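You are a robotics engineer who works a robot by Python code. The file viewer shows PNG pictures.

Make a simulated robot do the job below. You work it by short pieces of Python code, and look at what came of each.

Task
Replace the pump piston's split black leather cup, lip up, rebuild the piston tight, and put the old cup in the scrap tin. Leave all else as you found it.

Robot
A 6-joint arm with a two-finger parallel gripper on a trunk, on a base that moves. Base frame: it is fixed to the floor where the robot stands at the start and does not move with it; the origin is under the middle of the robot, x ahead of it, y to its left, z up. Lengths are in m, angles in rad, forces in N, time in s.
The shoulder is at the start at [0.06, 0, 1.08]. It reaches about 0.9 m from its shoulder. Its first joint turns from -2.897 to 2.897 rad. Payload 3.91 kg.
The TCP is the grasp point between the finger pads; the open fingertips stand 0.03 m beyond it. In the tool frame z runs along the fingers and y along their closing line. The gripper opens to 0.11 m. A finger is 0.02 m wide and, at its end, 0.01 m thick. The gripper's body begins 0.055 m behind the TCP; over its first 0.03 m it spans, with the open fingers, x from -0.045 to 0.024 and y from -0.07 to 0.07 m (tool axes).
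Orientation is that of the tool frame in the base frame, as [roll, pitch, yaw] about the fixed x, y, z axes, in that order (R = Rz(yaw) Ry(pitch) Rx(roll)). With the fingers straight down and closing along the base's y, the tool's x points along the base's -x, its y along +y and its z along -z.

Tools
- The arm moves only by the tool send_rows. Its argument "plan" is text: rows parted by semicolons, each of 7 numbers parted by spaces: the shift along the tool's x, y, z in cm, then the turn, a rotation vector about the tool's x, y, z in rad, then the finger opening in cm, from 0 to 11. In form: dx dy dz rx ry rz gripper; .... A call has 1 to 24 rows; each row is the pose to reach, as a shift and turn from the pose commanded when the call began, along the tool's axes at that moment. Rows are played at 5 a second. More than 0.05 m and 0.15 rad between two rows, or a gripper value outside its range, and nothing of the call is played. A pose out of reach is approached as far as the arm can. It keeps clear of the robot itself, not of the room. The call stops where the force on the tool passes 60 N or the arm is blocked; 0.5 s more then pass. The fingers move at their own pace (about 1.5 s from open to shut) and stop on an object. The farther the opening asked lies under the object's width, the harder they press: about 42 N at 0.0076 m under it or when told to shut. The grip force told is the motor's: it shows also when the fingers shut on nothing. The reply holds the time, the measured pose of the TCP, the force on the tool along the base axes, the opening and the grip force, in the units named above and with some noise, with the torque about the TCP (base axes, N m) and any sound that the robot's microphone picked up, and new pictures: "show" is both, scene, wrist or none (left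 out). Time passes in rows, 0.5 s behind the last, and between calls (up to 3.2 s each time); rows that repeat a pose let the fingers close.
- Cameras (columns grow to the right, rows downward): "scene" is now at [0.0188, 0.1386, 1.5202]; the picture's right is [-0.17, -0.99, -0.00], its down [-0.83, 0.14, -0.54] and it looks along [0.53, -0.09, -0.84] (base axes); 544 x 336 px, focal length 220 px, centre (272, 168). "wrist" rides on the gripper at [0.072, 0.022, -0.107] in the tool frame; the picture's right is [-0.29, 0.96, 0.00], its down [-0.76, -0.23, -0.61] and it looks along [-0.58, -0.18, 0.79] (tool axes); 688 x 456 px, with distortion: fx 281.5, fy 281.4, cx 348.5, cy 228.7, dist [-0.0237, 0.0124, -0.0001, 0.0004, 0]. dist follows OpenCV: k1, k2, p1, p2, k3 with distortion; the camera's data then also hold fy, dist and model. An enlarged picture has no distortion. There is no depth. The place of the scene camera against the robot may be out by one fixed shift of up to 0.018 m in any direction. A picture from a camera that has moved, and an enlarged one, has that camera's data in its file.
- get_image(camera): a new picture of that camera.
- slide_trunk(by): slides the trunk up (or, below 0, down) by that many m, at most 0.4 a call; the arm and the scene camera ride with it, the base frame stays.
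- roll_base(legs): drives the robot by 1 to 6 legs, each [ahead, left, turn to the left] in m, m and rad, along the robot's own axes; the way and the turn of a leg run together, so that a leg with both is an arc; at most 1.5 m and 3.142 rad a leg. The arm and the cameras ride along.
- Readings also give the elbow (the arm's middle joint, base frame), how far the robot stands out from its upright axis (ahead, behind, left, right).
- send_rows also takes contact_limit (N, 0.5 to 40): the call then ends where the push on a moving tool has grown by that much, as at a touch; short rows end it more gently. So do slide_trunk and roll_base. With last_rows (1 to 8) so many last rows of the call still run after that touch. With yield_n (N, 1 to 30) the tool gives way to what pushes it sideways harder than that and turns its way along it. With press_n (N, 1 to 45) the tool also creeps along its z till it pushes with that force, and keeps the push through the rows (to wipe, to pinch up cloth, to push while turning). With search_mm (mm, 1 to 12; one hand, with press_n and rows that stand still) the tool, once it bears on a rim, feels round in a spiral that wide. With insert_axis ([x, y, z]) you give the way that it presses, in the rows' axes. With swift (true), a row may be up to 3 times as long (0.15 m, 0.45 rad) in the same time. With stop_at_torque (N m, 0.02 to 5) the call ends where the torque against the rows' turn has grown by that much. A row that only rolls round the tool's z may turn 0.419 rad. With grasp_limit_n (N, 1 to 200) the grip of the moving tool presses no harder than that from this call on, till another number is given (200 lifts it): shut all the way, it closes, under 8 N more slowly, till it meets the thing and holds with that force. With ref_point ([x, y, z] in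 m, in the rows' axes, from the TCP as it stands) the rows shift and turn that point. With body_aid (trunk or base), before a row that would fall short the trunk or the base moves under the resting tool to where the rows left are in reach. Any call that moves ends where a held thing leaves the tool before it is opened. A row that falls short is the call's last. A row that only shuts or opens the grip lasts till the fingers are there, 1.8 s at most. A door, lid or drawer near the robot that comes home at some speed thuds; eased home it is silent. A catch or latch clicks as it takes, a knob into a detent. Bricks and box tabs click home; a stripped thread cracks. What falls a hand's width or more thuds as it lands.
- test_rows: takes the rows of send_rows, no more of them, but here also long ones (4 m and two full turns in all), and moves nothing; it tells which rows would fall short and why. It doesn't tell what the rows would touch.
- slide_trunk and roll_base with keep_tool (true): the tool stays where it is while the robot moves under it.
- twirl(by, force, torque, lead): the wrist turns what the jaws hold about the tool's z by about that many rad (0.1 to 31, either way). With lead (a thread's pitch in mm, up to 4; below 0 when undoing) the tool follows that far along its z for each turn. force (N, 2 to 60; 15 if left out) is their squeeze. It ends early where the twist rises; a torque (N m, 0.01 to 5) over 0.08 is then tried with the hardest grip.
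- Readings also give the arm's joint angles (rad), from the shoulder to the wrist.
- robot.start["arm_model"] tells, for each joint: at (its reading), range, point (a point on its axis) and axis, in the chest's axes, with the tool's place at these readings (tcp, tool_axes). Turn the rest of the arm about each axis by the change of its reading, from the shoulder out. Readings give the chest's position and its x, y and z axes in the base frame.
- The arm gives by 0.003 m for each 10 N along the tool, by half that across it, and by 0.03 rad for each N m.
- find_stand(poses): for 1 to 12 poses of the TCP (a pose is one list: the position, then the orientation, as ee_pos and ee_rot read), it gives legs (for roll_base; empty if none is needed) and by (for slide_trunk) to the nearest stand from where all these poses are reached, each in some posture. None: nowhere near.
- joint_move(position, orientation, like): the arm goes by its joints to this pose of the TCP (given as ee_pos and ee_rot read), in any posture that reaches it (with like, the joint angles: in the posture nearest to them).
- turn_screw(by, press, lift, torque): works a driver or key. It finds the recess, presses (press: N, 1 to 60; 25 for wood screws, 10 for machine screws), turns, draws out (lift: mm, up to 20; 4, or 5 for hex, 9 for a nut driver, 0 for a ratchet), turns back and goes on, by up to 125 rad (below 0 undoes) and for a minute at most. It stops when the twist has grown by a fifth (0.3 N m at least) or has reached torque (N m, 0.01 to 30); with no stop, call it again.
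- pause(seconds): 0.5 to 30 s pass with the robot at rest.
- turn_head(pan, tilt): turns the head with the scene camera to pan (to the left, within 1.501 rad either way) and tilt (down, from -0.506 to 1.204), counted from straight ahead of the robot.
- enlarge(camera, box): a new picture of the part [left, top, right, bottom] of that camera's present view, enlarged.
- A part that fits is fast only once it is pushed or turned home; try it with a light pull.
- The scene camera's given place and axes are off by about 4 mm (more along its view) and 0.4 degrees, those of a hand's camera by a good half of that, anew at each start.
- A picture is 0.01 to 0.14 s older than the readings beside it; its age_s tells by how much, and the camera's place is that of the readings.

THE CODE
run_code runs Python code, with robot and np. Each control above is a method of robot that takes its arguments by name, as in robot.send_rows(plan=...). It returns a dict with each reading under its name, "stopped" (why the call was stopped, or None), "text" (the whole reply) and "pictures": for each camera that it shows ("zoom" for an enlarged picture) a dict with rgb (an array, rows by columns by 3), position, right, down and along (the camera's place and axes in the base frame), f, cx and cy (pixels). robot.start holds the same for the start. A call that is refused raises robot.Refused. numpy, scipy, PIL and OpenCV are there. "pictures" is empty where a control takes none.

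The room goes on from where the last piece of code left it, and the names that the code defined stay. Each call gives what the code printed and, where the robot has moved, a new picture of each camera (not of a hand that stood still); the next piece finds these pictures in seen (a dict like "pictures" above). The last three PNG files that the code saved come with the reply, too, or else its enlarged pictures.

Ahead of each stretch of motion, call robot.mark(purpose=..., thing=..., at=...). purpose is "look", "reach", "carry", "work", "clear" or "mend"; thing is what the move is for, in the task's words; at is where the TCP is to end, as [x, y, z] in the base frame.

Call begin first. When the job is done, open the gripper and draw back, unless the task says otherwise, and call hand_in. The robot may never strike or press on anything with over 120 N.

Request:
begin()

```text
The code runs in /workdir/runs/start0.
clock: 0.0
ee_pos: [0.2387, -0.3652, 1.0338]
ee_rot: [3.142, 0.001, -3.141]
force: [-0.2, -0.7, -0.5]
torque: [0.0, 0.0, 0.01]
gripper_width: 0.1097
grip_force: 0.0
joint angles: [1.114, 0.428, 0.0, 1.63, 0.0, 1.084, -1.114]
elbow: [0.1158, -0.1116, 1.424]
trunk travel left (down, up): [-0.52, 0.07]
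robot x, y, heading: [0.0036, 0.0017, 0.001]
stands out: [0.296, 0.296, 0.296, 0.435]
chest position: [0.0007, -0.0002, 1.0799]
chest axes: [[1.0, 0.0, -0.0001], [0.0, 1.0, 0.0003], [0.0001, -0.0003, 1.0]]
head pan, tilt: [-0.173, 1.004]
at 0 s; pictures: scene, wrist
```

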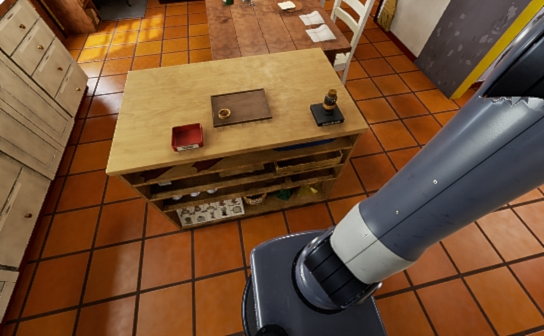

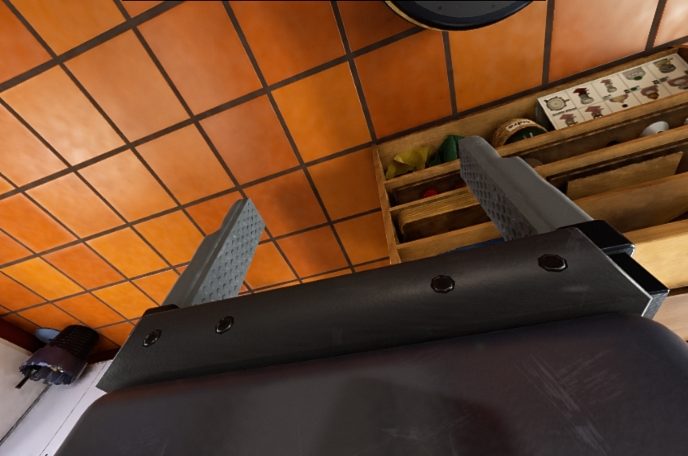

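```python
from PIL import Image
def save(p,name):
    Image.fromarray(p['rgb']).save(name)
print(robot.start['arm_model'])
Z={}
for n,b in dict(pist=[300,80,355,135],tray=[200,80,280,135],tin=[160,112,215,160]).items():
    r=robot.enlarge(camera='scene',box=b)
    p=r['pictures']['zoom'];Z[n]=p
    print(n,{k:v for k,v in p.items() if k!='rgb'},p['rgb'].shape)
    save(p,n+'.png')
print(r['text'])
print({k:v for k,v in robot.start['pictures']['scene'].items() if k!='rgb'})
print({k:v for k,v in robot.start['pictures']['wrist'].items() if k!='rgb'})
```

```text
{'at': [1.113, 0.42761, 0.0, 1.62944, 0.0, 1.08455, -1.11317], 'range': [[-2.86234, 2.86234], [-1.46608, 2.05949], [0.0, 0.0], [0.03491, 2.6529], [-2.86234, 2.86234], [-2.00713, 2.00713], [-3.00197, 3.00197]], 'point': [[0.0599, 0.0003, -0.1655], [0.0599, 0.0004, 0.0002], [0.0799, -0.0402, 0.0996], [0.1145, -0.1104, 0.3439], [0.1503, -0.1832, 0.2671], [0.2396, -0.3644, 0.1604], [0.2396, -0.3644, 0.0904]], 'axis': [[0.0001, -0.0003, -1.0], [0.8971, 0.4419, -0.0001], [0.0, 0.0, 0.0], [0.8971, 0.4419, -0.0001], [0.3907, -0.7932, -0.467], [0.897, 0.4419, -0.0001], [0.0, -0.0004, -1.0]], 'slides': [False, False, False, False, False, False, False], 'tcp': [0.2396, -0.3645, -0.0446], 'tool_axes': [[-1.0, -0.0001, 0.0], [-0.0001, 1.0, -0.0004], [0.0, -0.0004, -1.0]]}
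pist {'position': array([0.0188, 0.1386, 1.5202]), 'right': array([-1.717e-01, -9.852e-01, -3.000e-04]), 'down': array([-0.8308,  0.1449, -0.5374]), 'along': array([ 0.5295, -0.092 , -0.8433]), 'f': 1342.7, 'cx': -67.1, 'cy': 537.6, 'age_s': 0.03} (336, 544, 3)
tray {'position': array([0.0188, 0.1386, 1.5202]), 'right': array([-1.717e-01, -9.852e-01, -3.000e-04]), 'down': array([-0.8308,  0.1449, -0.5374]), 'along': array([ 0.5295, -0.092 , -0.8433]), 'f': 1342.7, 'cx': 467.5, 'cy': 537.6, 'age_s': 0.03} (336, 544, 3)
tin {'position': array([0.0188, 0.1386, 1.5202]), 'right': array([-1.717e-01, -9.852e-01, -3.000e-04]), 'down': array([-0.8308,  0.1449, -0.5374]), 'along': array([ 0.5295, -0.092 , -0.8433]), 'f': 1538.5, 'cx': 863.5, 'cy': 392.0, 'age_s': 0.03} (336, 544, 3)
7.00 times; it has an f, cx and cy of its own
{'position': array([0.0188, 0.1386, 1.5202]), 'right': array([-1.717e-01, -9.852e-01, -3.000e-04]), 'down': array([-0.8308,  0.1449, -0.5374]), 'along': array([ 0.5295, -0.092 , -0.8433]), 'f': 219.8, 'cx': 272.0, 'cy': 168.0, 'age_s': 0.03}
{'position': array([ 0.1674, -0.3427,  1.1417]), 'right': array([ 0.2904,  0.9569, -0.0015]), 'down': array([ 0.7599, -0.2296,  0.6081]), 'along': array([ 0.5815, -0.1777, -0.7939]), 'f': 281.5, 'cx': 348.5, 'cy': 228.7, 'fy': 281.4, 'dist': array([-0.0237,  0.0124, -0.0001,  0.0004,  0.    ]), 'model': 'radial', 'age_s': 0.039}
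at 0 s; pictures: pist.png, tray.png, tin.png
```

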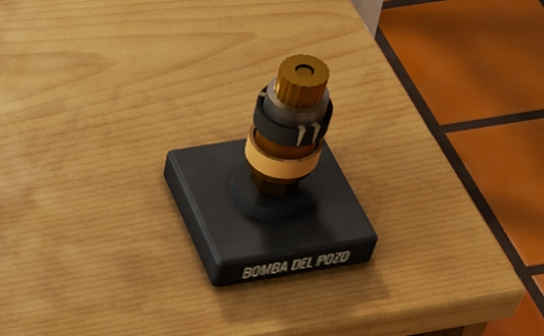

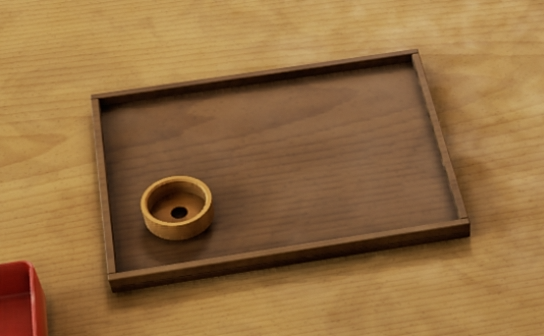

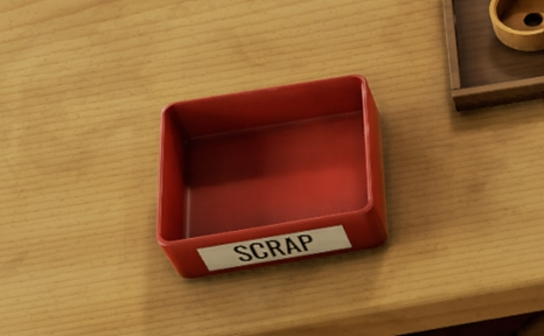

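```python
import cv2
def avg_zoom(cam,box,n=4):
    a=[]
    for i in range(n):
        r=robot.enlarge(camera=cam,box=box);p=r['pictures']['zoom'];a.append(p['rgb'].astype(float))
    p=dict(p);p['rgb']=np.mean(a,0).astype(np.uint8);return p
p=avg_zoom('scene',[312,87,348,114]);Z['p2']=p
print({k:v for k,v in p.items() if k!='rgb'})
Image.fromarray(cv2.resize(p['rgb'],None,fx=2,fy=2,interpolation=cv2.INTER_CUBIC)).save('a.png')
p=avg_zoom('scene',[95,40,385,235]);Z['all']=p
print({k:v for k,v in p.items() if k!='rgb'})
Image.fromarray(cv2.resize(p['rgb'],None,fx=2,fy=2,interpolation=cv2.INTER_CUBIC)).save('b.png')
```

```text
{'position': array([0.0188, 0.1386, 1.5202]), 'right': array([-1.717e-01, -9.852e-01, -3.000e-04]), 'down': array([-0.8308,  0.1449, -0.5374]), 'along': array([ 0.5295, -0.092 , -0.8433]), 'f': 2735.2, 'cx': -449.8, 'cy': 1008.0, 'age_s': 0.03}
{'position': array([0.0188, 0.1386, 1.5202]), 'right': array([-1.717e-01, -9.852e-01, -3.000e-04]), 'down': array([-0.8308,  0.1449, -0.5374]), 'along': array([ 0.5295, -0.092 , -0.8433]), 'f': 378.7, 'cx': 327.1, 'cy': 220.6, 'age_s': 0.03}
at 0 s; pictures: a.png, b.png
```

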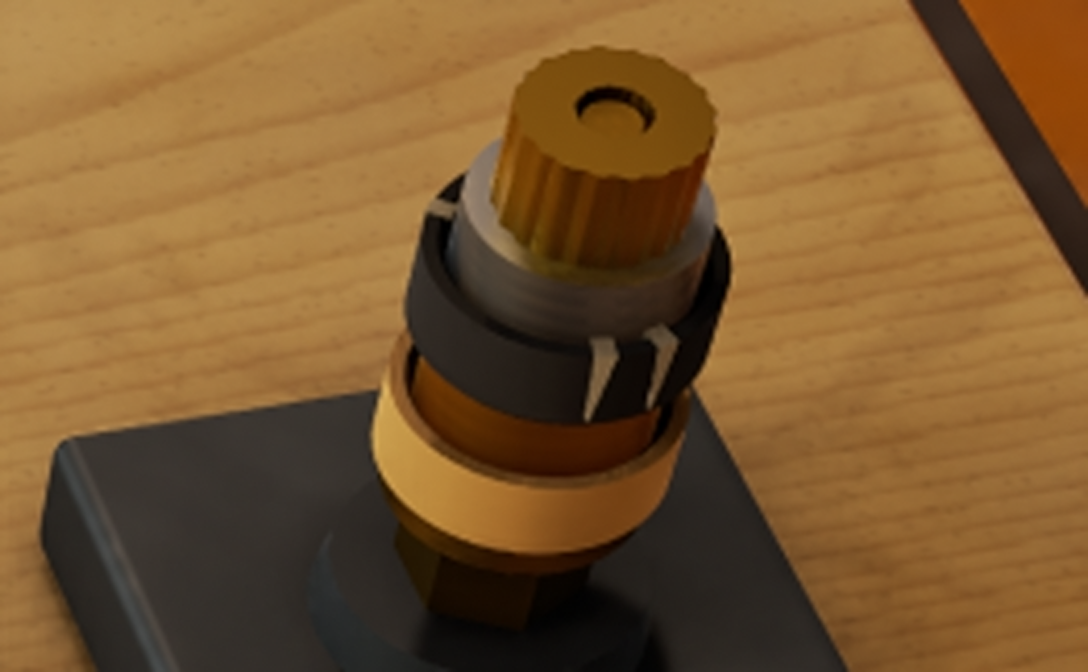

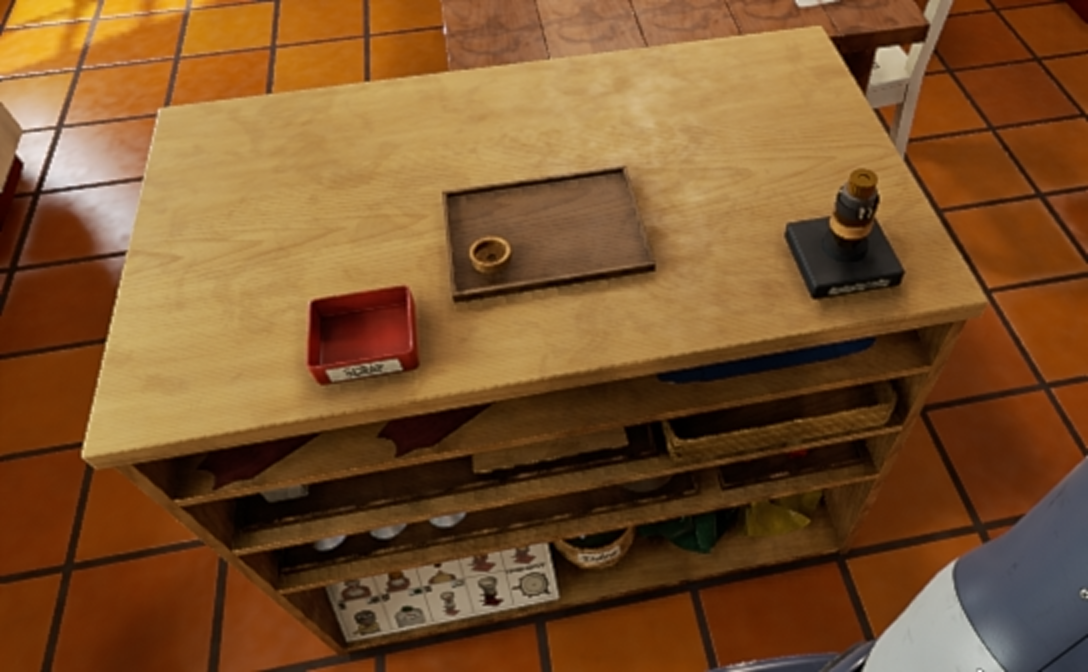

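```python
def ray(p,u,v):
    if 'dist' in p and p.get('dist') is not None:
        K=np.array([[p['f'],0,p['cx']],[0,p.get('fy',p['f']),p['cy']],[0,0,1.]])
        x,y=cv2.undistortPoints(np.array([[[u,v]]],float),K,np.array(p['dist'],float))[0,0]
    else:
        x=(u-p['cx'])/p['f'];y=(v-p['cy'])/p['f']
    d=np.array(p['along'])+x*np.array(p['right'])+y*np.array(p['down'])
    return np.array(p['position']),d/np.linalg.norm(d)
def onz(p,u,v,z):
    o,d=ray(p,u,v);return o+d*(z-o[2])/d[2]
def proj(p,P):
    P=np.atleast_2d(P)-np.array(p['position'])
    x=P@np.array(p['right']);y=P@np.array(p['down']);z=P@np.array(p['along'])
    x=x/z;y=y/z
    if p.get('dist') is not None:
        k1,k2,p1,p2,k3=p['dist'];r2=x*x+y*y;s=1+k1*r2+k2*r2**2+k3*r2**3
        x,y=x*s+2*p1*x*y+p2*(r2+2*x*x),y*s+p1*(r2+2*y*y)+2*p2*x*y
    return np.stack([p['cx']+p['f']*x,p['cy']+p.get('fy',p['f'])*y],1)
np.set_printoptions(precision=4,suppress=True)
A=Z['all']
print('floor',onz(A,342/2,655/2,0),onz(A,843/2,552/2,0))
for z in [0.75,0.8,0.85,0.9,0.95]:
    print(z,[onz(A,u/2,v/2,z)[:2] for u,v in [(83,457),(987,303),(822,27),(160,109)]], 'body',[onz(A,u/2,v/2,z-0.04)[:2] for u,v in [(118,468),(965,322)]])
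```

```text
floor [0.5777 0.6811 0.    ] [ 0.6209 -0.3831  0.    ]
0.75 [array([0.5973, 0.7282]), array([ 0.6446, -0.4311]), array([ 1.3445, -0.4074]), array([1.2943, 0.7565])] body [array([0.603 , 0.7124]), array([ 0.6485, -0.4156])]
0.8 [array([0.5597, 0.69  ]), array([ 0.604 , -0.3941]), array([ 1.2585, -0.3719]), array([1.2115, 0.7164])] body [array([0.567, 0.677]), array([ 0.6096, -0.3814])]
0.85 [array([0.5222, 0.6517]), array([ 0.5634, -0.3571]), array([ 1.1724, -0.3365]), array([1.1287, 0.6763])] body [array([0.5309, 0.6416]), array([ 0.5708, -0.3472])]
0.9 [array([0.4846, 0.6134]), array([ 0.5227, -0.3201]), array([ 1.0863, -0.301 ]), array([1.0459, 0.6362])] body [array([0.4949, 0.6062]), array([ 0.5319, -0.313 ])]
0.95 [array([0.4471, 0.5751]), array([ 0.4821, -0.2832]), array([ 1.0003, -0.2656]), array([0.9631, 0.596 ])] body [array([0.4588, 0.5708]), array([ 0.4931, -0.2788])]
at 0 s; pictures: none, as the robot has not moved
```

```python
zt=0.79
P=Z['pist']
print('base bottom',onz(P,215,287,zt),onz(P,370,264,zt),onz(P,164,180,zt))
for h in [0.02,0.025,0.03]:
    c=[onz(P,u,v,zt+h) for u,v in [(218,264),(377,238),(167,152)]];print(h,c,(c[1]+c[2])/2)
for z in [0.92,0.93,0.94,0.95,0.96]:print(z,onz(Z['p2'],614/2,110/2,z))
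T=Z['tray']
print('tray',[onz(T,u,v,zt+0.015) for u,v in [(92,96),(417,49),(470,223),(108,280)]])
print('cup',onz(T,177,200,zt+0.025),onz(T,141,203,zt+0.025),onz(T,213,197,zt+0.025))
N=Z['tin']
print('tin',[onz(N,u,v,zt+0.05) for u,v in [(162,105),(366,73),(373,210),(157,244)]])
poses=[[0.71,-0.26,z,np.pi,0,np.pi] for z in (0.9,1.02)]+[[0.78,0.23,0.83,np.pi,0,np.pi],[0.80,0.05,0.83,np.pi,0,np.pi],[0.66,0.38,0.86,np.pi,0,np.pi]]
print(robot.find_stand(poses=poses)['text'])
```

```text
base bottom [ 0.6561 -0.1818  0.79  ] [ 0.6585 -0.3014  0.79  ] [ 0.7709 -0.1744  0.79  ]
0.02 [array([ 0.6598, -0.1815,  0.81  ]), array([ 0.6648, -0.3033,  0.81  ]), array([ 0.7796, -0.1762,  0.81  ])] [ 0.7222 -0.2397  0.81  ]
0.025 [array([ 0.6553, -0.1792,  0.815 ]), array([ 0.6603, -0.3002,  0.815 ]), array([ 0.7743, -0.174 ,  0.815 ])] [ 0.7173 -0.2371  0.815 ]
0.03 [array([ 0.6508, -0.1769,  0.82  ]), array([ 0.6557, -0.2971,  0.82  ]), array([ 0.7689, -0.1717,  0.82  ])] [ 0.7123 -0.2344  0.82  ]
0.92 [ 0.7245 -0.2411  0.92  ]
0.93 [ 0.7127 -0.2348  0.93  ]
0.94 [ 0.701  -0.2284  0.94  ]
0.95 [ 0.6892 -0.2221  0.95  ]
0.96 [ 0.6775 -0.2158  0.96  ]
tray [array([0.9318, 0.2844, 0.805 ]), array([0.9444, 0.0197, 0.805 ]), array([0.7404, 0.0112, 0.805 ]), array([0.7289, 0.2777, 0.805 ])]
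cup [0.7911 0.223  0.815 ] [0.7926 0.2494 0.815 ] [0.7897 0.1964 0.815 ]
tin [array([0.7172, 0.4409, 0.84  ]), array([0.7227, 0.3213, 0.84  ]), array([0.6143, 0.3174, 0.84  ]), array([0.6103, 0.4364, 0.84  ])]
legs: [[0.225, 0.0, 0.0]]
by: 0.0
at 0 s; pictures: scene, wrist
```

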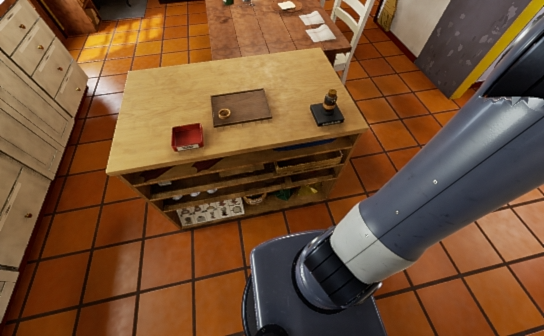

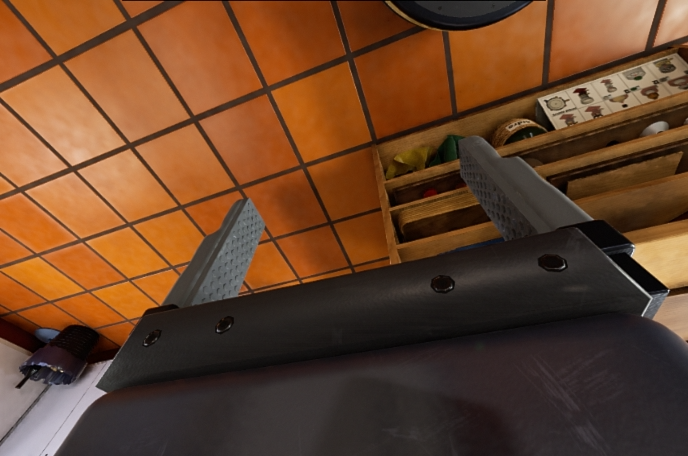

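```python
robot.mark(purpose='reach',thing='pump piston nut',at=[0.464,-0.365,1.034])
r=robot.roll_base(legs=[[0.225,0,0]])
print(r['text'])
S=r['pictures']['scene']
print(proj(S,[[0.715,-0.237,0.87],[0.79,0.223,0.81],[0.665,0.38,0.82]]))
```

```text
clock: 1.8
ee_pos: [0.4637, -0.3646, 1.0345]
ee_rot: [3.142, 0.001, -3.141]
force: [0.1, 0.4, -0.4]
torque: [-0.01, 0.01, 0.01]
gripper_width: 0.1097
grip_force: 0.0
joint angles: [1.114, 0.428, 0.0, 1.628, 0.0, 1.086, -1.114]
elbow: [0.3415, -0.1128, 1.4238]
trunk travel left (down, up): [-0.52, 0.07]
robot x, y, heading: [0.2246, 0.004, -0.002]
stands out: [0.296, 0.296, 0.296, 0.435]
chest position: [0.2242, -0.0, 1.0794]
chest axes: [[1.0, -0.0001, 0.0004], [0.0001, 1.0, 0.0003], [-0.0004, -0.0003, 1.0]]
head pan, tilt: [-0.173, 1.004]
[[348.3479 142.499 ]
 [227.892  153.043 ]
 [185.9432 185.0105]]
at 2 s; pictures: scene, wrist
```

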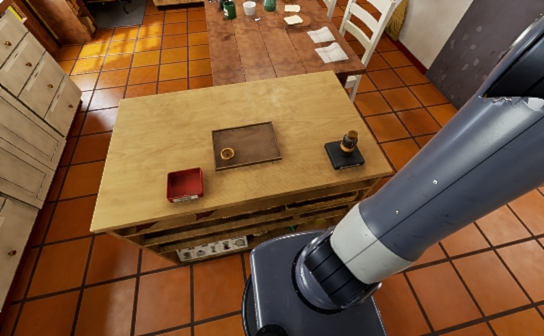

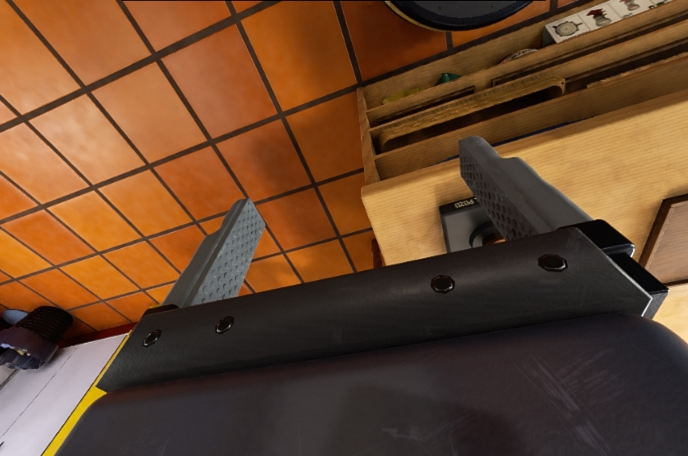

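```python
def show(p,name,s=2):
    Image.fromarray(cv2.resize(p['rgb'],None,fx=s,fy=s,interpolation=cv2.INTER_CUBIC)).save(name)
def meta(p): return {k:v for k,v in p.items() if k!='rgb'}
Z['p3']=avg_zoom('scene',[320,126,372,172]);show(Z['p3'],'a.png');print(meta(Z['p3']))
Z['t3']=avg_zoom('scene',[205,117,290,175]);show(Z['t3'],'b.png');print(meta(Z['t3']))
Z['w3']=avg_zoom('wrist',[350,160,520,270]);show(Z['w3'],'c.png');print(meta(Z['w3']))
```

```text
{'position': array([0.2432, 0.1386, 1.5202]), 'right': array([-0.1717, -0.9851, -0.0004]), 'down': array([-0.8305,  0.145 , -0.5378]), 'along': array([ 0.5299, -0.092 , -0.8431]), 'f': 1605.4, 'cx': -268.5, 'cy': 306.8, 'age_s': 0.023}
{'position': array([0.2432, 0.1386, 1.5202]), 'right': array([-0.1717, -0.9851, -0.0004]), 'down': array([-0.8305,  0.145 , -0.5378]), 'along': array([ 0.5299, -0.092 , -0.8431]), 'f': 1273.3, 'cx': 413.9, 'cy': 295.4, 'age_s': 0.023}
{'position': array([ 0.3915, -0.344 ,  1.1424]), 'right': array([ 0.2903,  0.957 , -0.0014]), 'down': array([ 0.7602, -0.2297,  0.6077]), 'along': array([ 0.5812, -0.1774, -0.7942]), 'f': 1130.9, 'cx': -6.0, 'cy': 281.5, 'age_s': 0.032}
at 2 s; pictures: a.png, b.png, c.png
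```

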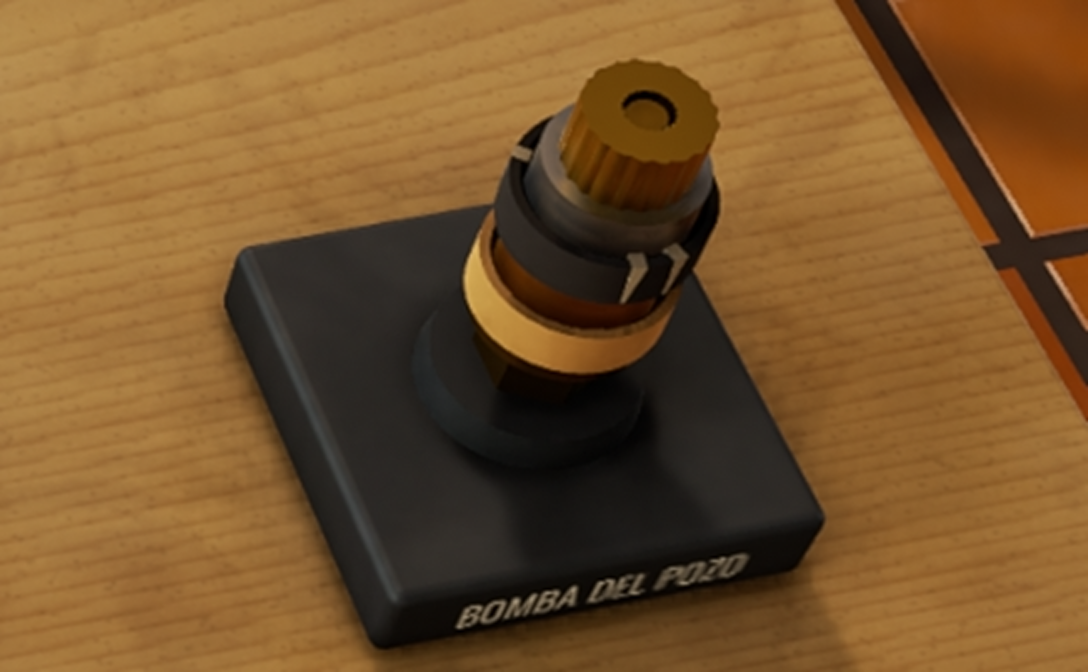

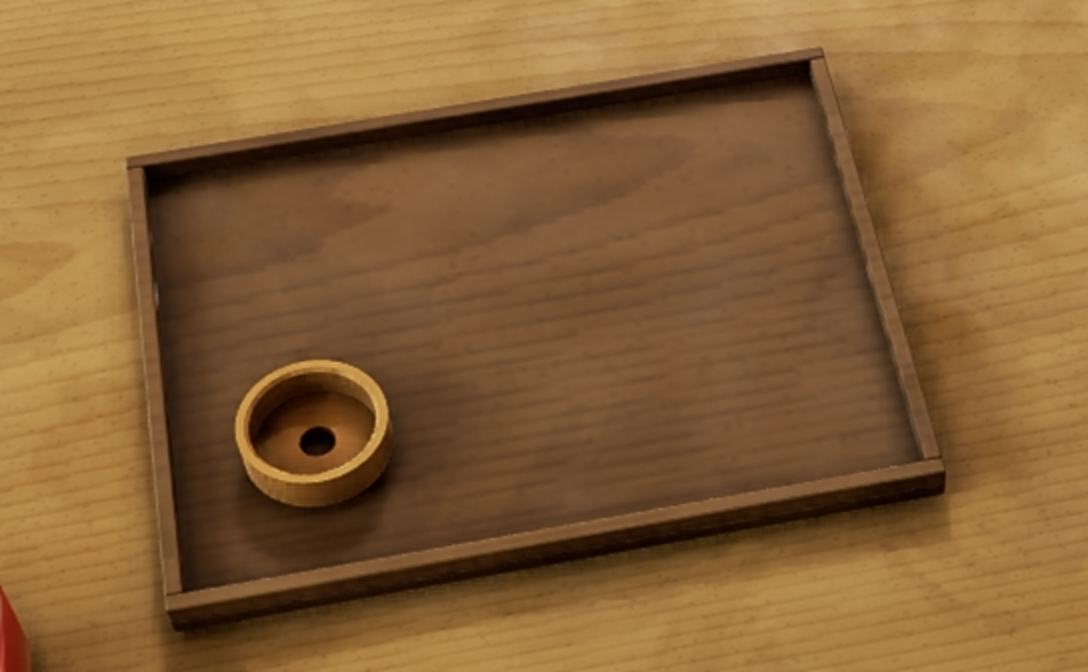

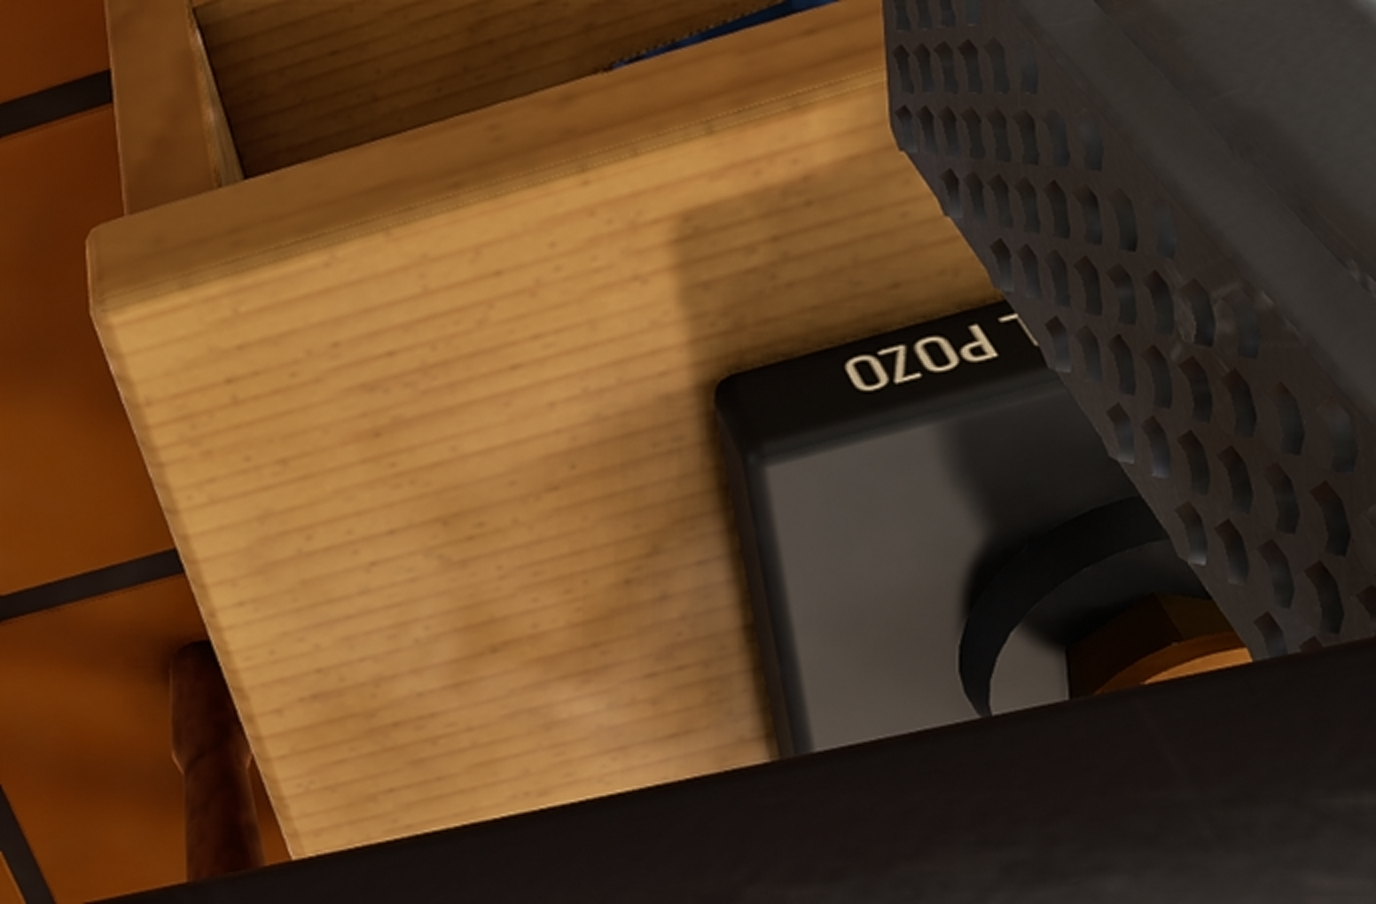

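```python
def tri(obs):
    A_=np.zeros((3,3));b=np.zeros(3);R=[]
    for p,u,v in obs:
        o,d=ray(p,u,v);M=np.eye(3)-np.outer(d,d);A_+=M;b+=M@o;R.append((o,M))
    X=np.linalg.solve(A_,b);return X,[round(float(np.linalg.norm(M@(X-o)))*1000,2) for o,M in R]
print('nut',tri([(Z['p2'],615/2,111/2),(Z['p3'],649/2,110/2)]))
for a,b in zip([(92,96),(417,49),(469,219),(108,275)],[(127,158),(822,48),(942,460),(165,597)]):
    print('tray',tri([(T,*a),(Z['t3'],b[0]/2,b[1]/2)]))
print('cup hole',tri([(T,179,212.5),(Z['t3'],317/2,441/2)]))
print('cup rim',tri([(T,176.5,200.5),(Z['t3'],312.5/2,421/2)]))
print('O',tri([(P,345,257),(Z['p3'],738/2,566/2)]),tri([(P,345,257),(Z['p3'],738/2,566/2),(Z['w3'],866/2,373/2)]))
```

```text
nut (array([ 0.6981, -0.2267,  0.942 ]), [0.51, 0.51])
tray (array([0.9108, 0.2816, 0.8215]), [0.56, 0.56])
tray (array([0.9175, 0.0234, 0.8257]), [0.2, 0.2])
tray (array([0.726 , 0.0152, 0.8232]), [0.68, 0.68])
tray (array([0.7161, 0.2744, 0.8228]), [0.27, 0.27])
cup hole (array([0.772 , 0.222 , 0.8205]), [0.34, 0.34])
cup rim (array([0.7711, 0.2215, 0.8329]), [0.27, 0.27])
O (array([ 0.6384, -0.266 ,  0.8238]), [0.05, 0.05]) (array([ 0.6336, -0.2637,  0.826 ]), [2.1, 3.09, 5.16])
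at 2 s; pictures: none, as the robot has not moved
```

```python
from scipy.spatial.transform import Rotation as Rot
from scipy.interpolate import splprep,splev
last=r
def Rof(r): return Rot.from_euler('xyz',r['ee_rot'])
def Rdown(yaw=0): return Rot.from_euler('xyz',[np.pi,0,np.pi+yaw])
def brief(r):
    print('t',r['clock'],'pos',r['ee_pos'],'rot',r['ee_rot'],'F',r['force'],'T',r['torque'],'w',r['gripper_width'],'gf',r['grip_force'],'stop',r['stopped'])
def path_pts(p0,wps,blend=0.03):
    P=[np.array(p0,float)]+[np.array(w,float) for w in wps];out=[P[0]]
    for i in range(1,len(P)-1):
        a,b,c=P[i-1],P[i],P[i+1];la=np.linalg.norm(b-a);lc=np.linalg.norm(c-b)
        bl=blend[i-1] if isinstance(blend,(list,tuple)) else blend
        s=b+(a-b)/la*min(bl,la*(0.95 if i==1 else 0.5));e=b+(c-b)/lc*min(bl,lc*(0.95 if i==len(P)-2 else 0.5))
        for t in np.linspace(0,1,15): out.append((1-t)**2*s+2*t*(1-t)*b+t*t*e)
    out.append(P[-1]);return np.array(out)
def plan(wps,R1=None,g=None,g0=None,step=0.04,blend=0.03,nmin=2,cur=None,gspan=(0,1),rspan=(0,1)):
    cur=cur or last
    p0=np.array(cur['ee_pos'],float);R0=Rof(cur)
    pts=path_pts(p0,wps,blend);s=np.r_[0,np.cumsum(np.linalg.norm(np.diff(pts,axis=0),axis=1))];L=s[-1]
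    rv=np.zeros(3) if R1 is None else (R0.inv()*R1).as_rotvec()
    for n in range(nmin,25):
        v=np.array([min(1,(i+0.7)/3,(n-i-0.3)/3) for i in range(n)]);u=np.cumsum(v)/v.sum()
        du=np.diff(np.r_[0,u]).max()
        if du*L<=step and du*np.linalg.norm(rv)/(rspan[1]-rspan[0])<=0.14:break
    g0=g if g0 is None else g0
    rows=[]
    for x in u:
        p=np.array([np.interp(x*L,s,pts[:,k]) for k in range(3)])
        d=R0.inv().apply(p-p0)*100
        gx=np.clip((x-gspan[0])/(gspan[1]-gspan[0]),0,1);rx=np.clip((x-rspan[0])/(rspan[1]-rspan[0]),0,1)
        rows.append(list(d)+list(rv*rx)+[g0+(g-g0)*gx])
    return rows
def fmt(rows): return '; '.join(' '.join('%.4f'%x for x in row) for row in rows)
def send(rows,**kw):
    global last
    last=robot.send_rows(plan=fmt(rows),**kw);brief(last)
    for l in last['text'].split('\n'):
        if not any(l.startswith(k) for k in ['clock','ee_','force:','torque:','gripper_w','grip_f','elbow','trunk tr','robot x','stands','chest','head pan']):print('  ',l)
    return last
robot.mark(purpose='reach',thing='pump piston nut',at=[0.645,-0.258,1.025])
send(plan([[0.645,-0.258,1.025]],Rdown(),g=6.0,g0=11))
W1=robot.get_image(camera='wrist')['pictures']['wrist']
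print(proj(W1,[[0.698,-0.227,0.942],[0.698,-0.227,0.83]]))
```

```text
t 4.4 pos [0.6459, -0.2581, 1.0257] rot [-3.14, 0.001, 3.14] F [-0.6, -0.7, 0.4] T [0.01, 0.01, 0.03] w 0.0595 gf 0.2 stop None
   joint angles: [0.621, 0.525, 0.0, 1.515, -0.002, 1.101, -0.62]
   joints allow a turn about the tool's z of: [3.491, -2.269]
[[405.4933 199.8514]
 [389.3936 147.0386]]
at 4 s; pictures: scene, wrist
```

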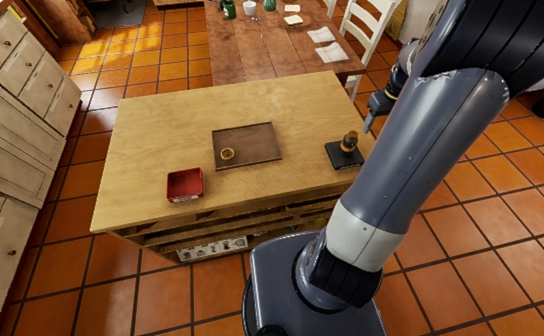

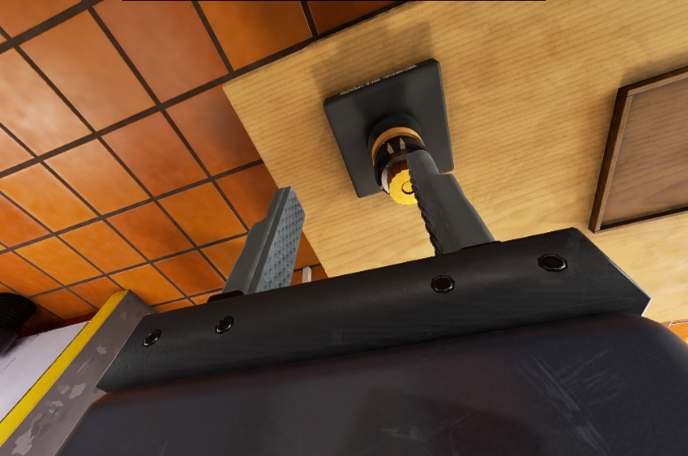

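```python
Z['w4']=avg_zoom('wrist',[345,112,455,212]);show(Z['w4'],'a.png');print(meta(Z['w4']))
Z['w4b']=avg_zoom('wrist',[310,50,470,210]);show(Z['w4b'],'b.png');print(meta(Z['w4b']))
Z['w4c']=avg_zoom('wrist',[560,60,688,240]);show(Z['w4c'],'c.png');print(meta(Z['w4c']))
```

```text
{'position': array([ 0.5724, -0.2357,  1.1338]), 'right': array([ 0.2923,  0.9564, -0.0016]), 'down': array([ 0.7603, -0.2312,  0.6071]), 'along': array([ 0.5802, -0.1787, -0.7947]), 'f': 1264.1, 'cx': 111.4, 'cy': 527.1, 'age_s': 0.048}
{'position': array([ 0.5724, -0.2357,  1.1338]), 'right': array([ 0.2923,  0.9564, -0.0016]), 'down': array([ 0.7603, -0.2312,  0.6071]), 'along': array([ 0.5802, -0.1787, -0.7947]), 'f': 787.2, 'cx': 226.8, 'cy': 504.5, 'age_s': 0.048}
{'position': array([ 0.5724, -0.2357,  1.1338]), 'right': array([ 0.2923,  0.9564, -0.0016]), 'down': array([ 0.7603, -0.2312,  0.6071]), 'along': array([ 0.5802, -0.1787, -0.7947]), 'f': 699.5, 'cx': -185.6, 'cy': 423.7, 'age_s': 0.048}
at 4 s; pictures: a.png, b.png, c.png
```

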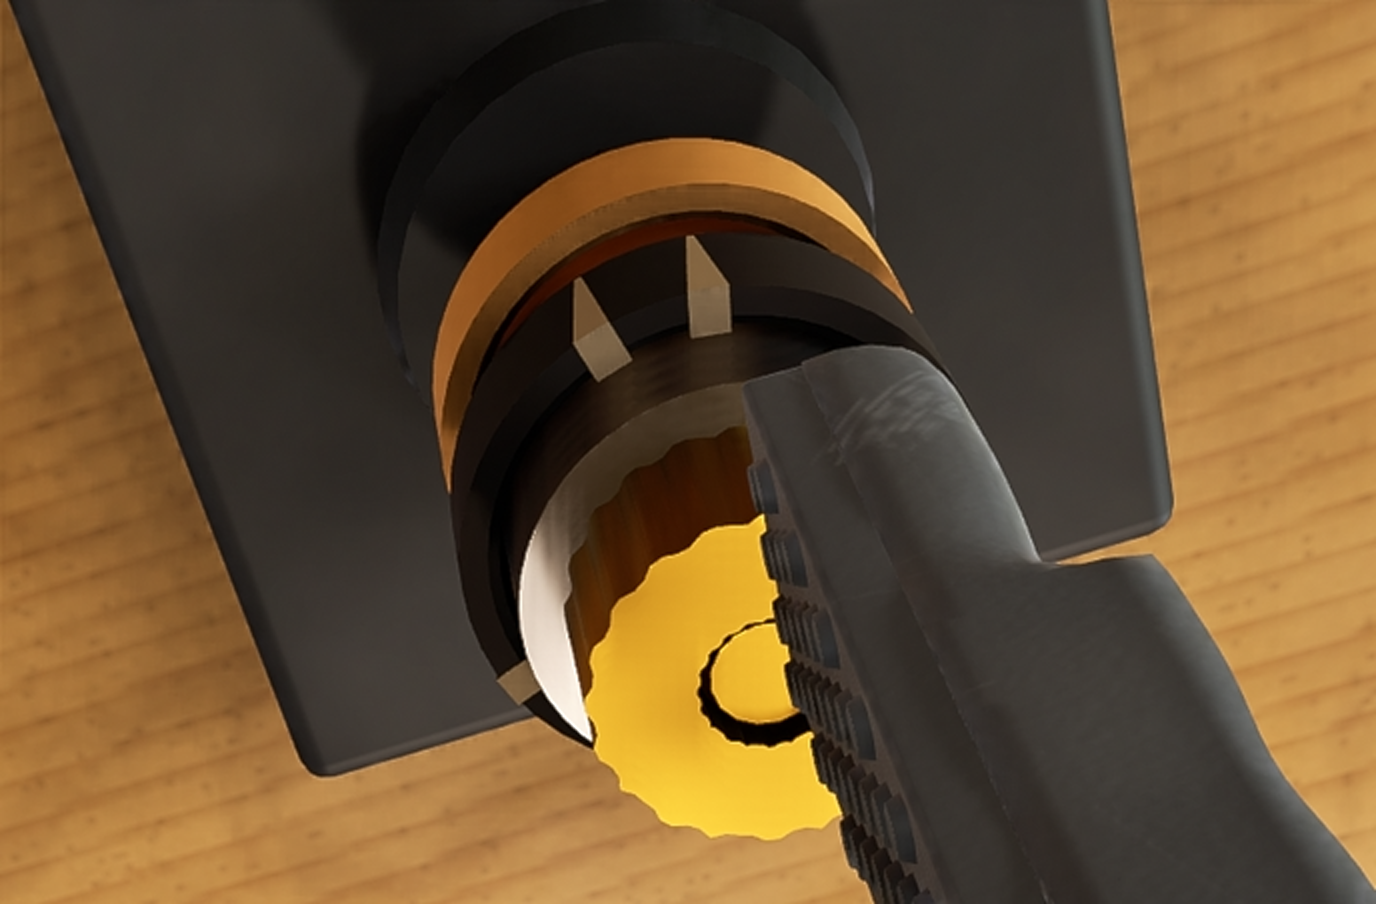

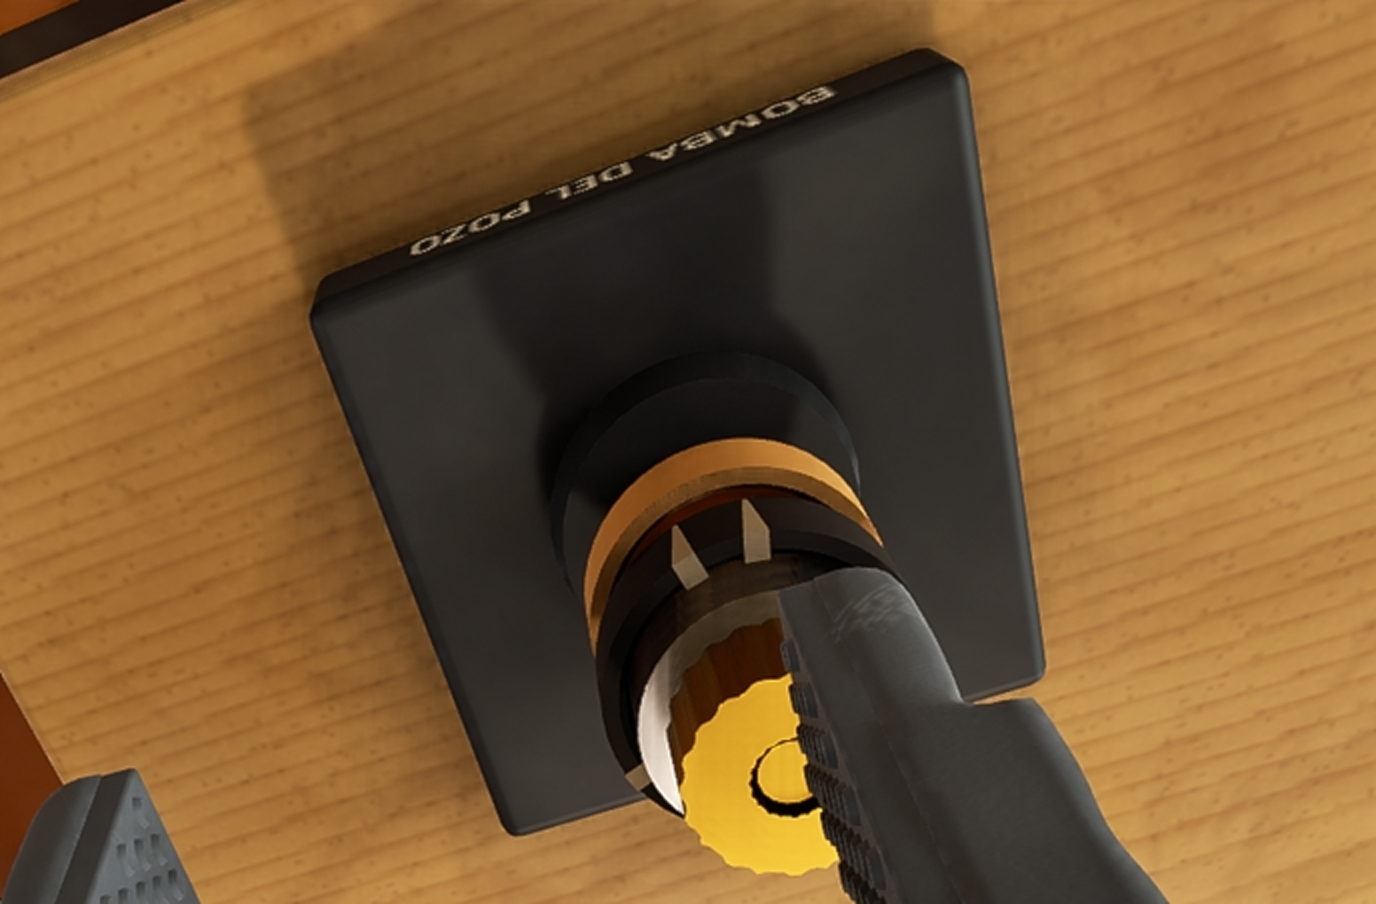

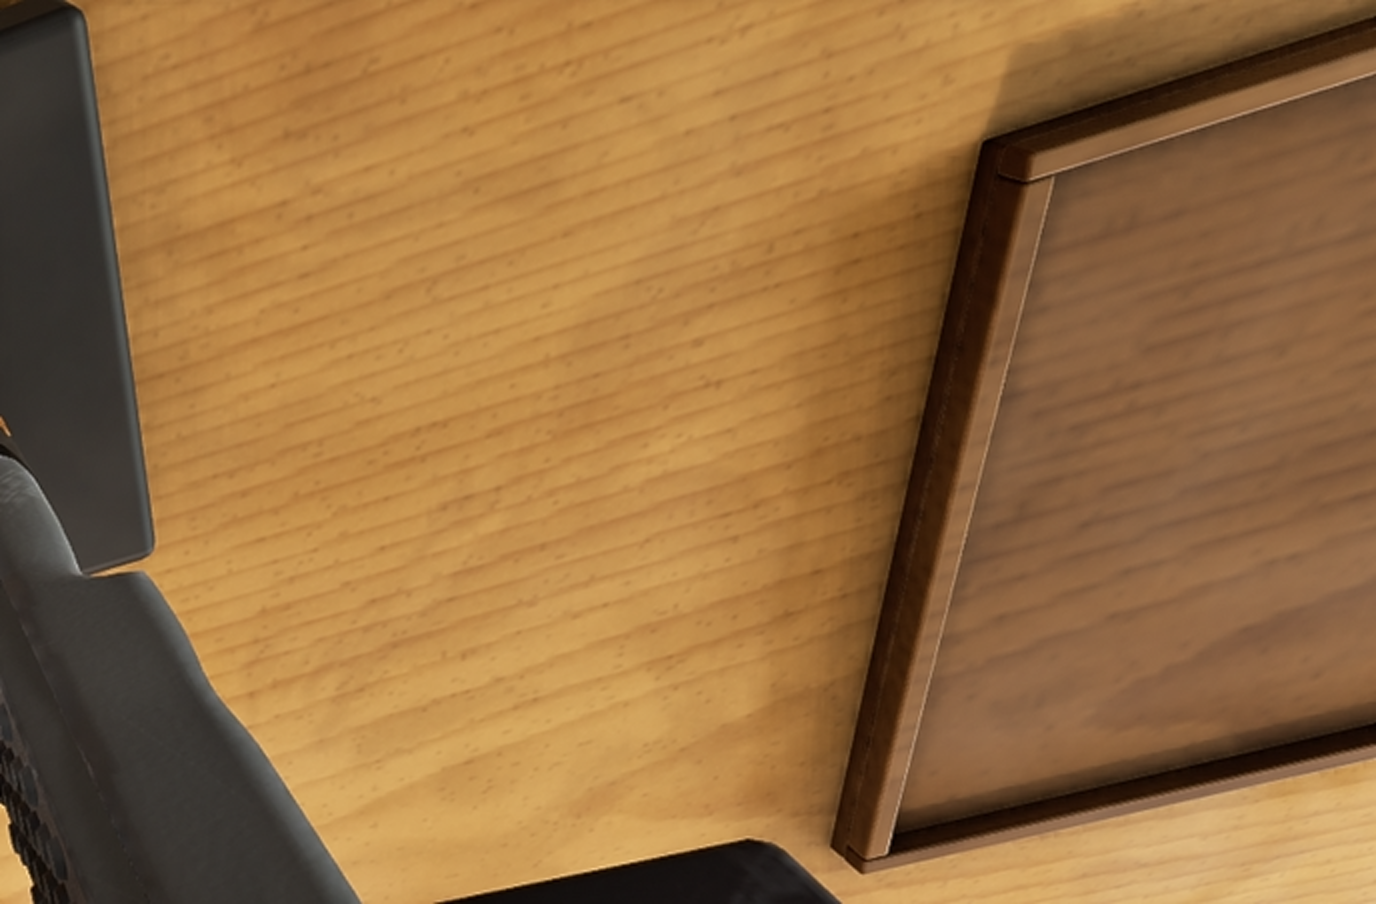

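```python
print('O wrist',tri([(Z['w3'],866/2,373/2),(Z['w4b'],424/2,246/2)]))
print('nut',tri([(Z['p2'],615/2,111/2),(Z['p3'],649/2,110/2),(Z['w4'],765/2,682/2)]))
for z in [0.93,0.94,0.95,0.96]:print(onz(Z['w4'],765/2,682/2,z))
print('tray c',tri([(Z['t3'],942/2,460/2),(Z['w4c'],1030/2,155/2)]),tri([(Z['t3'],822/2,48/2),(Z['w4c'],862/2,873/2)]))
# fingertips in the wrist picture
R_=Rof(last);p_=np.array(last['ee_pos']);w=last['gripper_width']
for sx in(1,-1):
  for sy in(1,-1): print(sx,sy,proj(Z['w4b'],p_+R_.apply([0.01*sx,sy*w/2,0.03]))*2)
```

```text
O wrist (array([ 0.6329, -0.2612,  0.8175]), [1.04, 1.04])
nut (array([ 0.6877, -0.2217,  0.9497]), [1.0, 3.54, 4.34])
[ 0.6948 -0.2218  0.93  ]
[ 0.6887 -0.2225  0.94  ]
[ 0.6827 -0.2231  0.95  ]
[ 0.6767 -0.2238  0.96  ]
tray c (array([0.7161, 0.0163, 0.8286]), [5.16, 5.16]) (array([0.9112, 0.0245, 0.8267]), [3.83, 3.83])
1 1 [[733.0547 605.8046]]
1 -1 [[139.1775 771.7671]]
-1 1 [[770.7439 788.2984]]
-1 -1 [[215.6168 931.327 ]]
at 4 s; pictures: none, as the robot has not moved
```

```python
robot.mark(purpose='reach',thing='pump piston nut',at=[0.692,-0.222,0.982])
send(plan([[0.692,-0.222,1.01],[0.692,-0.222,0.982]],Rdown(),g=6.0,step=0.025))
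Z['w5']=avg_zoom('wrist',[290,95,410,215]);show(Z['w5'],'a.png');print(meta(Z['w5']));L5=last
Z['s5']=avg_zoom('scene',[322,112,382,172]);show(Z['s5'],'b.png');print(meta(Z['s5']))
```

```text
t 6.0 pos [0.6911, -0.2226, 0.9813] rot [-3.14, -0.001, 3.14] F [0.7, 0.4, -0.4] T [-0.01, 0.01, 0.02] w 0.0595 gf 0.0 stop None
   joint angles: [0.501, 0.639, 0.0, 1.487, -0.002, 1.016, -0.497]
   joints allow a turn about the tool's z of: [3.491, -2.443]
{'position': array([ 0.6193, -0.1995,  1.0888]), 'right': array([ 0.2932,  0.9561, -0.0017]), 'down': array([ 0.7598, -0.232 ,  0.6072]), 'along': array([ 0.5802, -0.1793, -0.7945]), 'f': 1053.8, 'cx': 338.2, 'cy': 503.4, 'age_s': 0.048}
{'position': array([0.2448, 0.139 , 1.5201]), 'right': array([-0.1717, -0.9852,  0.    ]), 'down': array([-0.8311,  0.1448, -0.537 ]), 'along': array([ 0.529 , -0.0922, -0.8436]), 'f': 1230.8, 'cx': -176.0, 'cy': 313.6, 'age_s': 0.039}
at 6 s; pictures: scene, wrist, a.png, b.png
```

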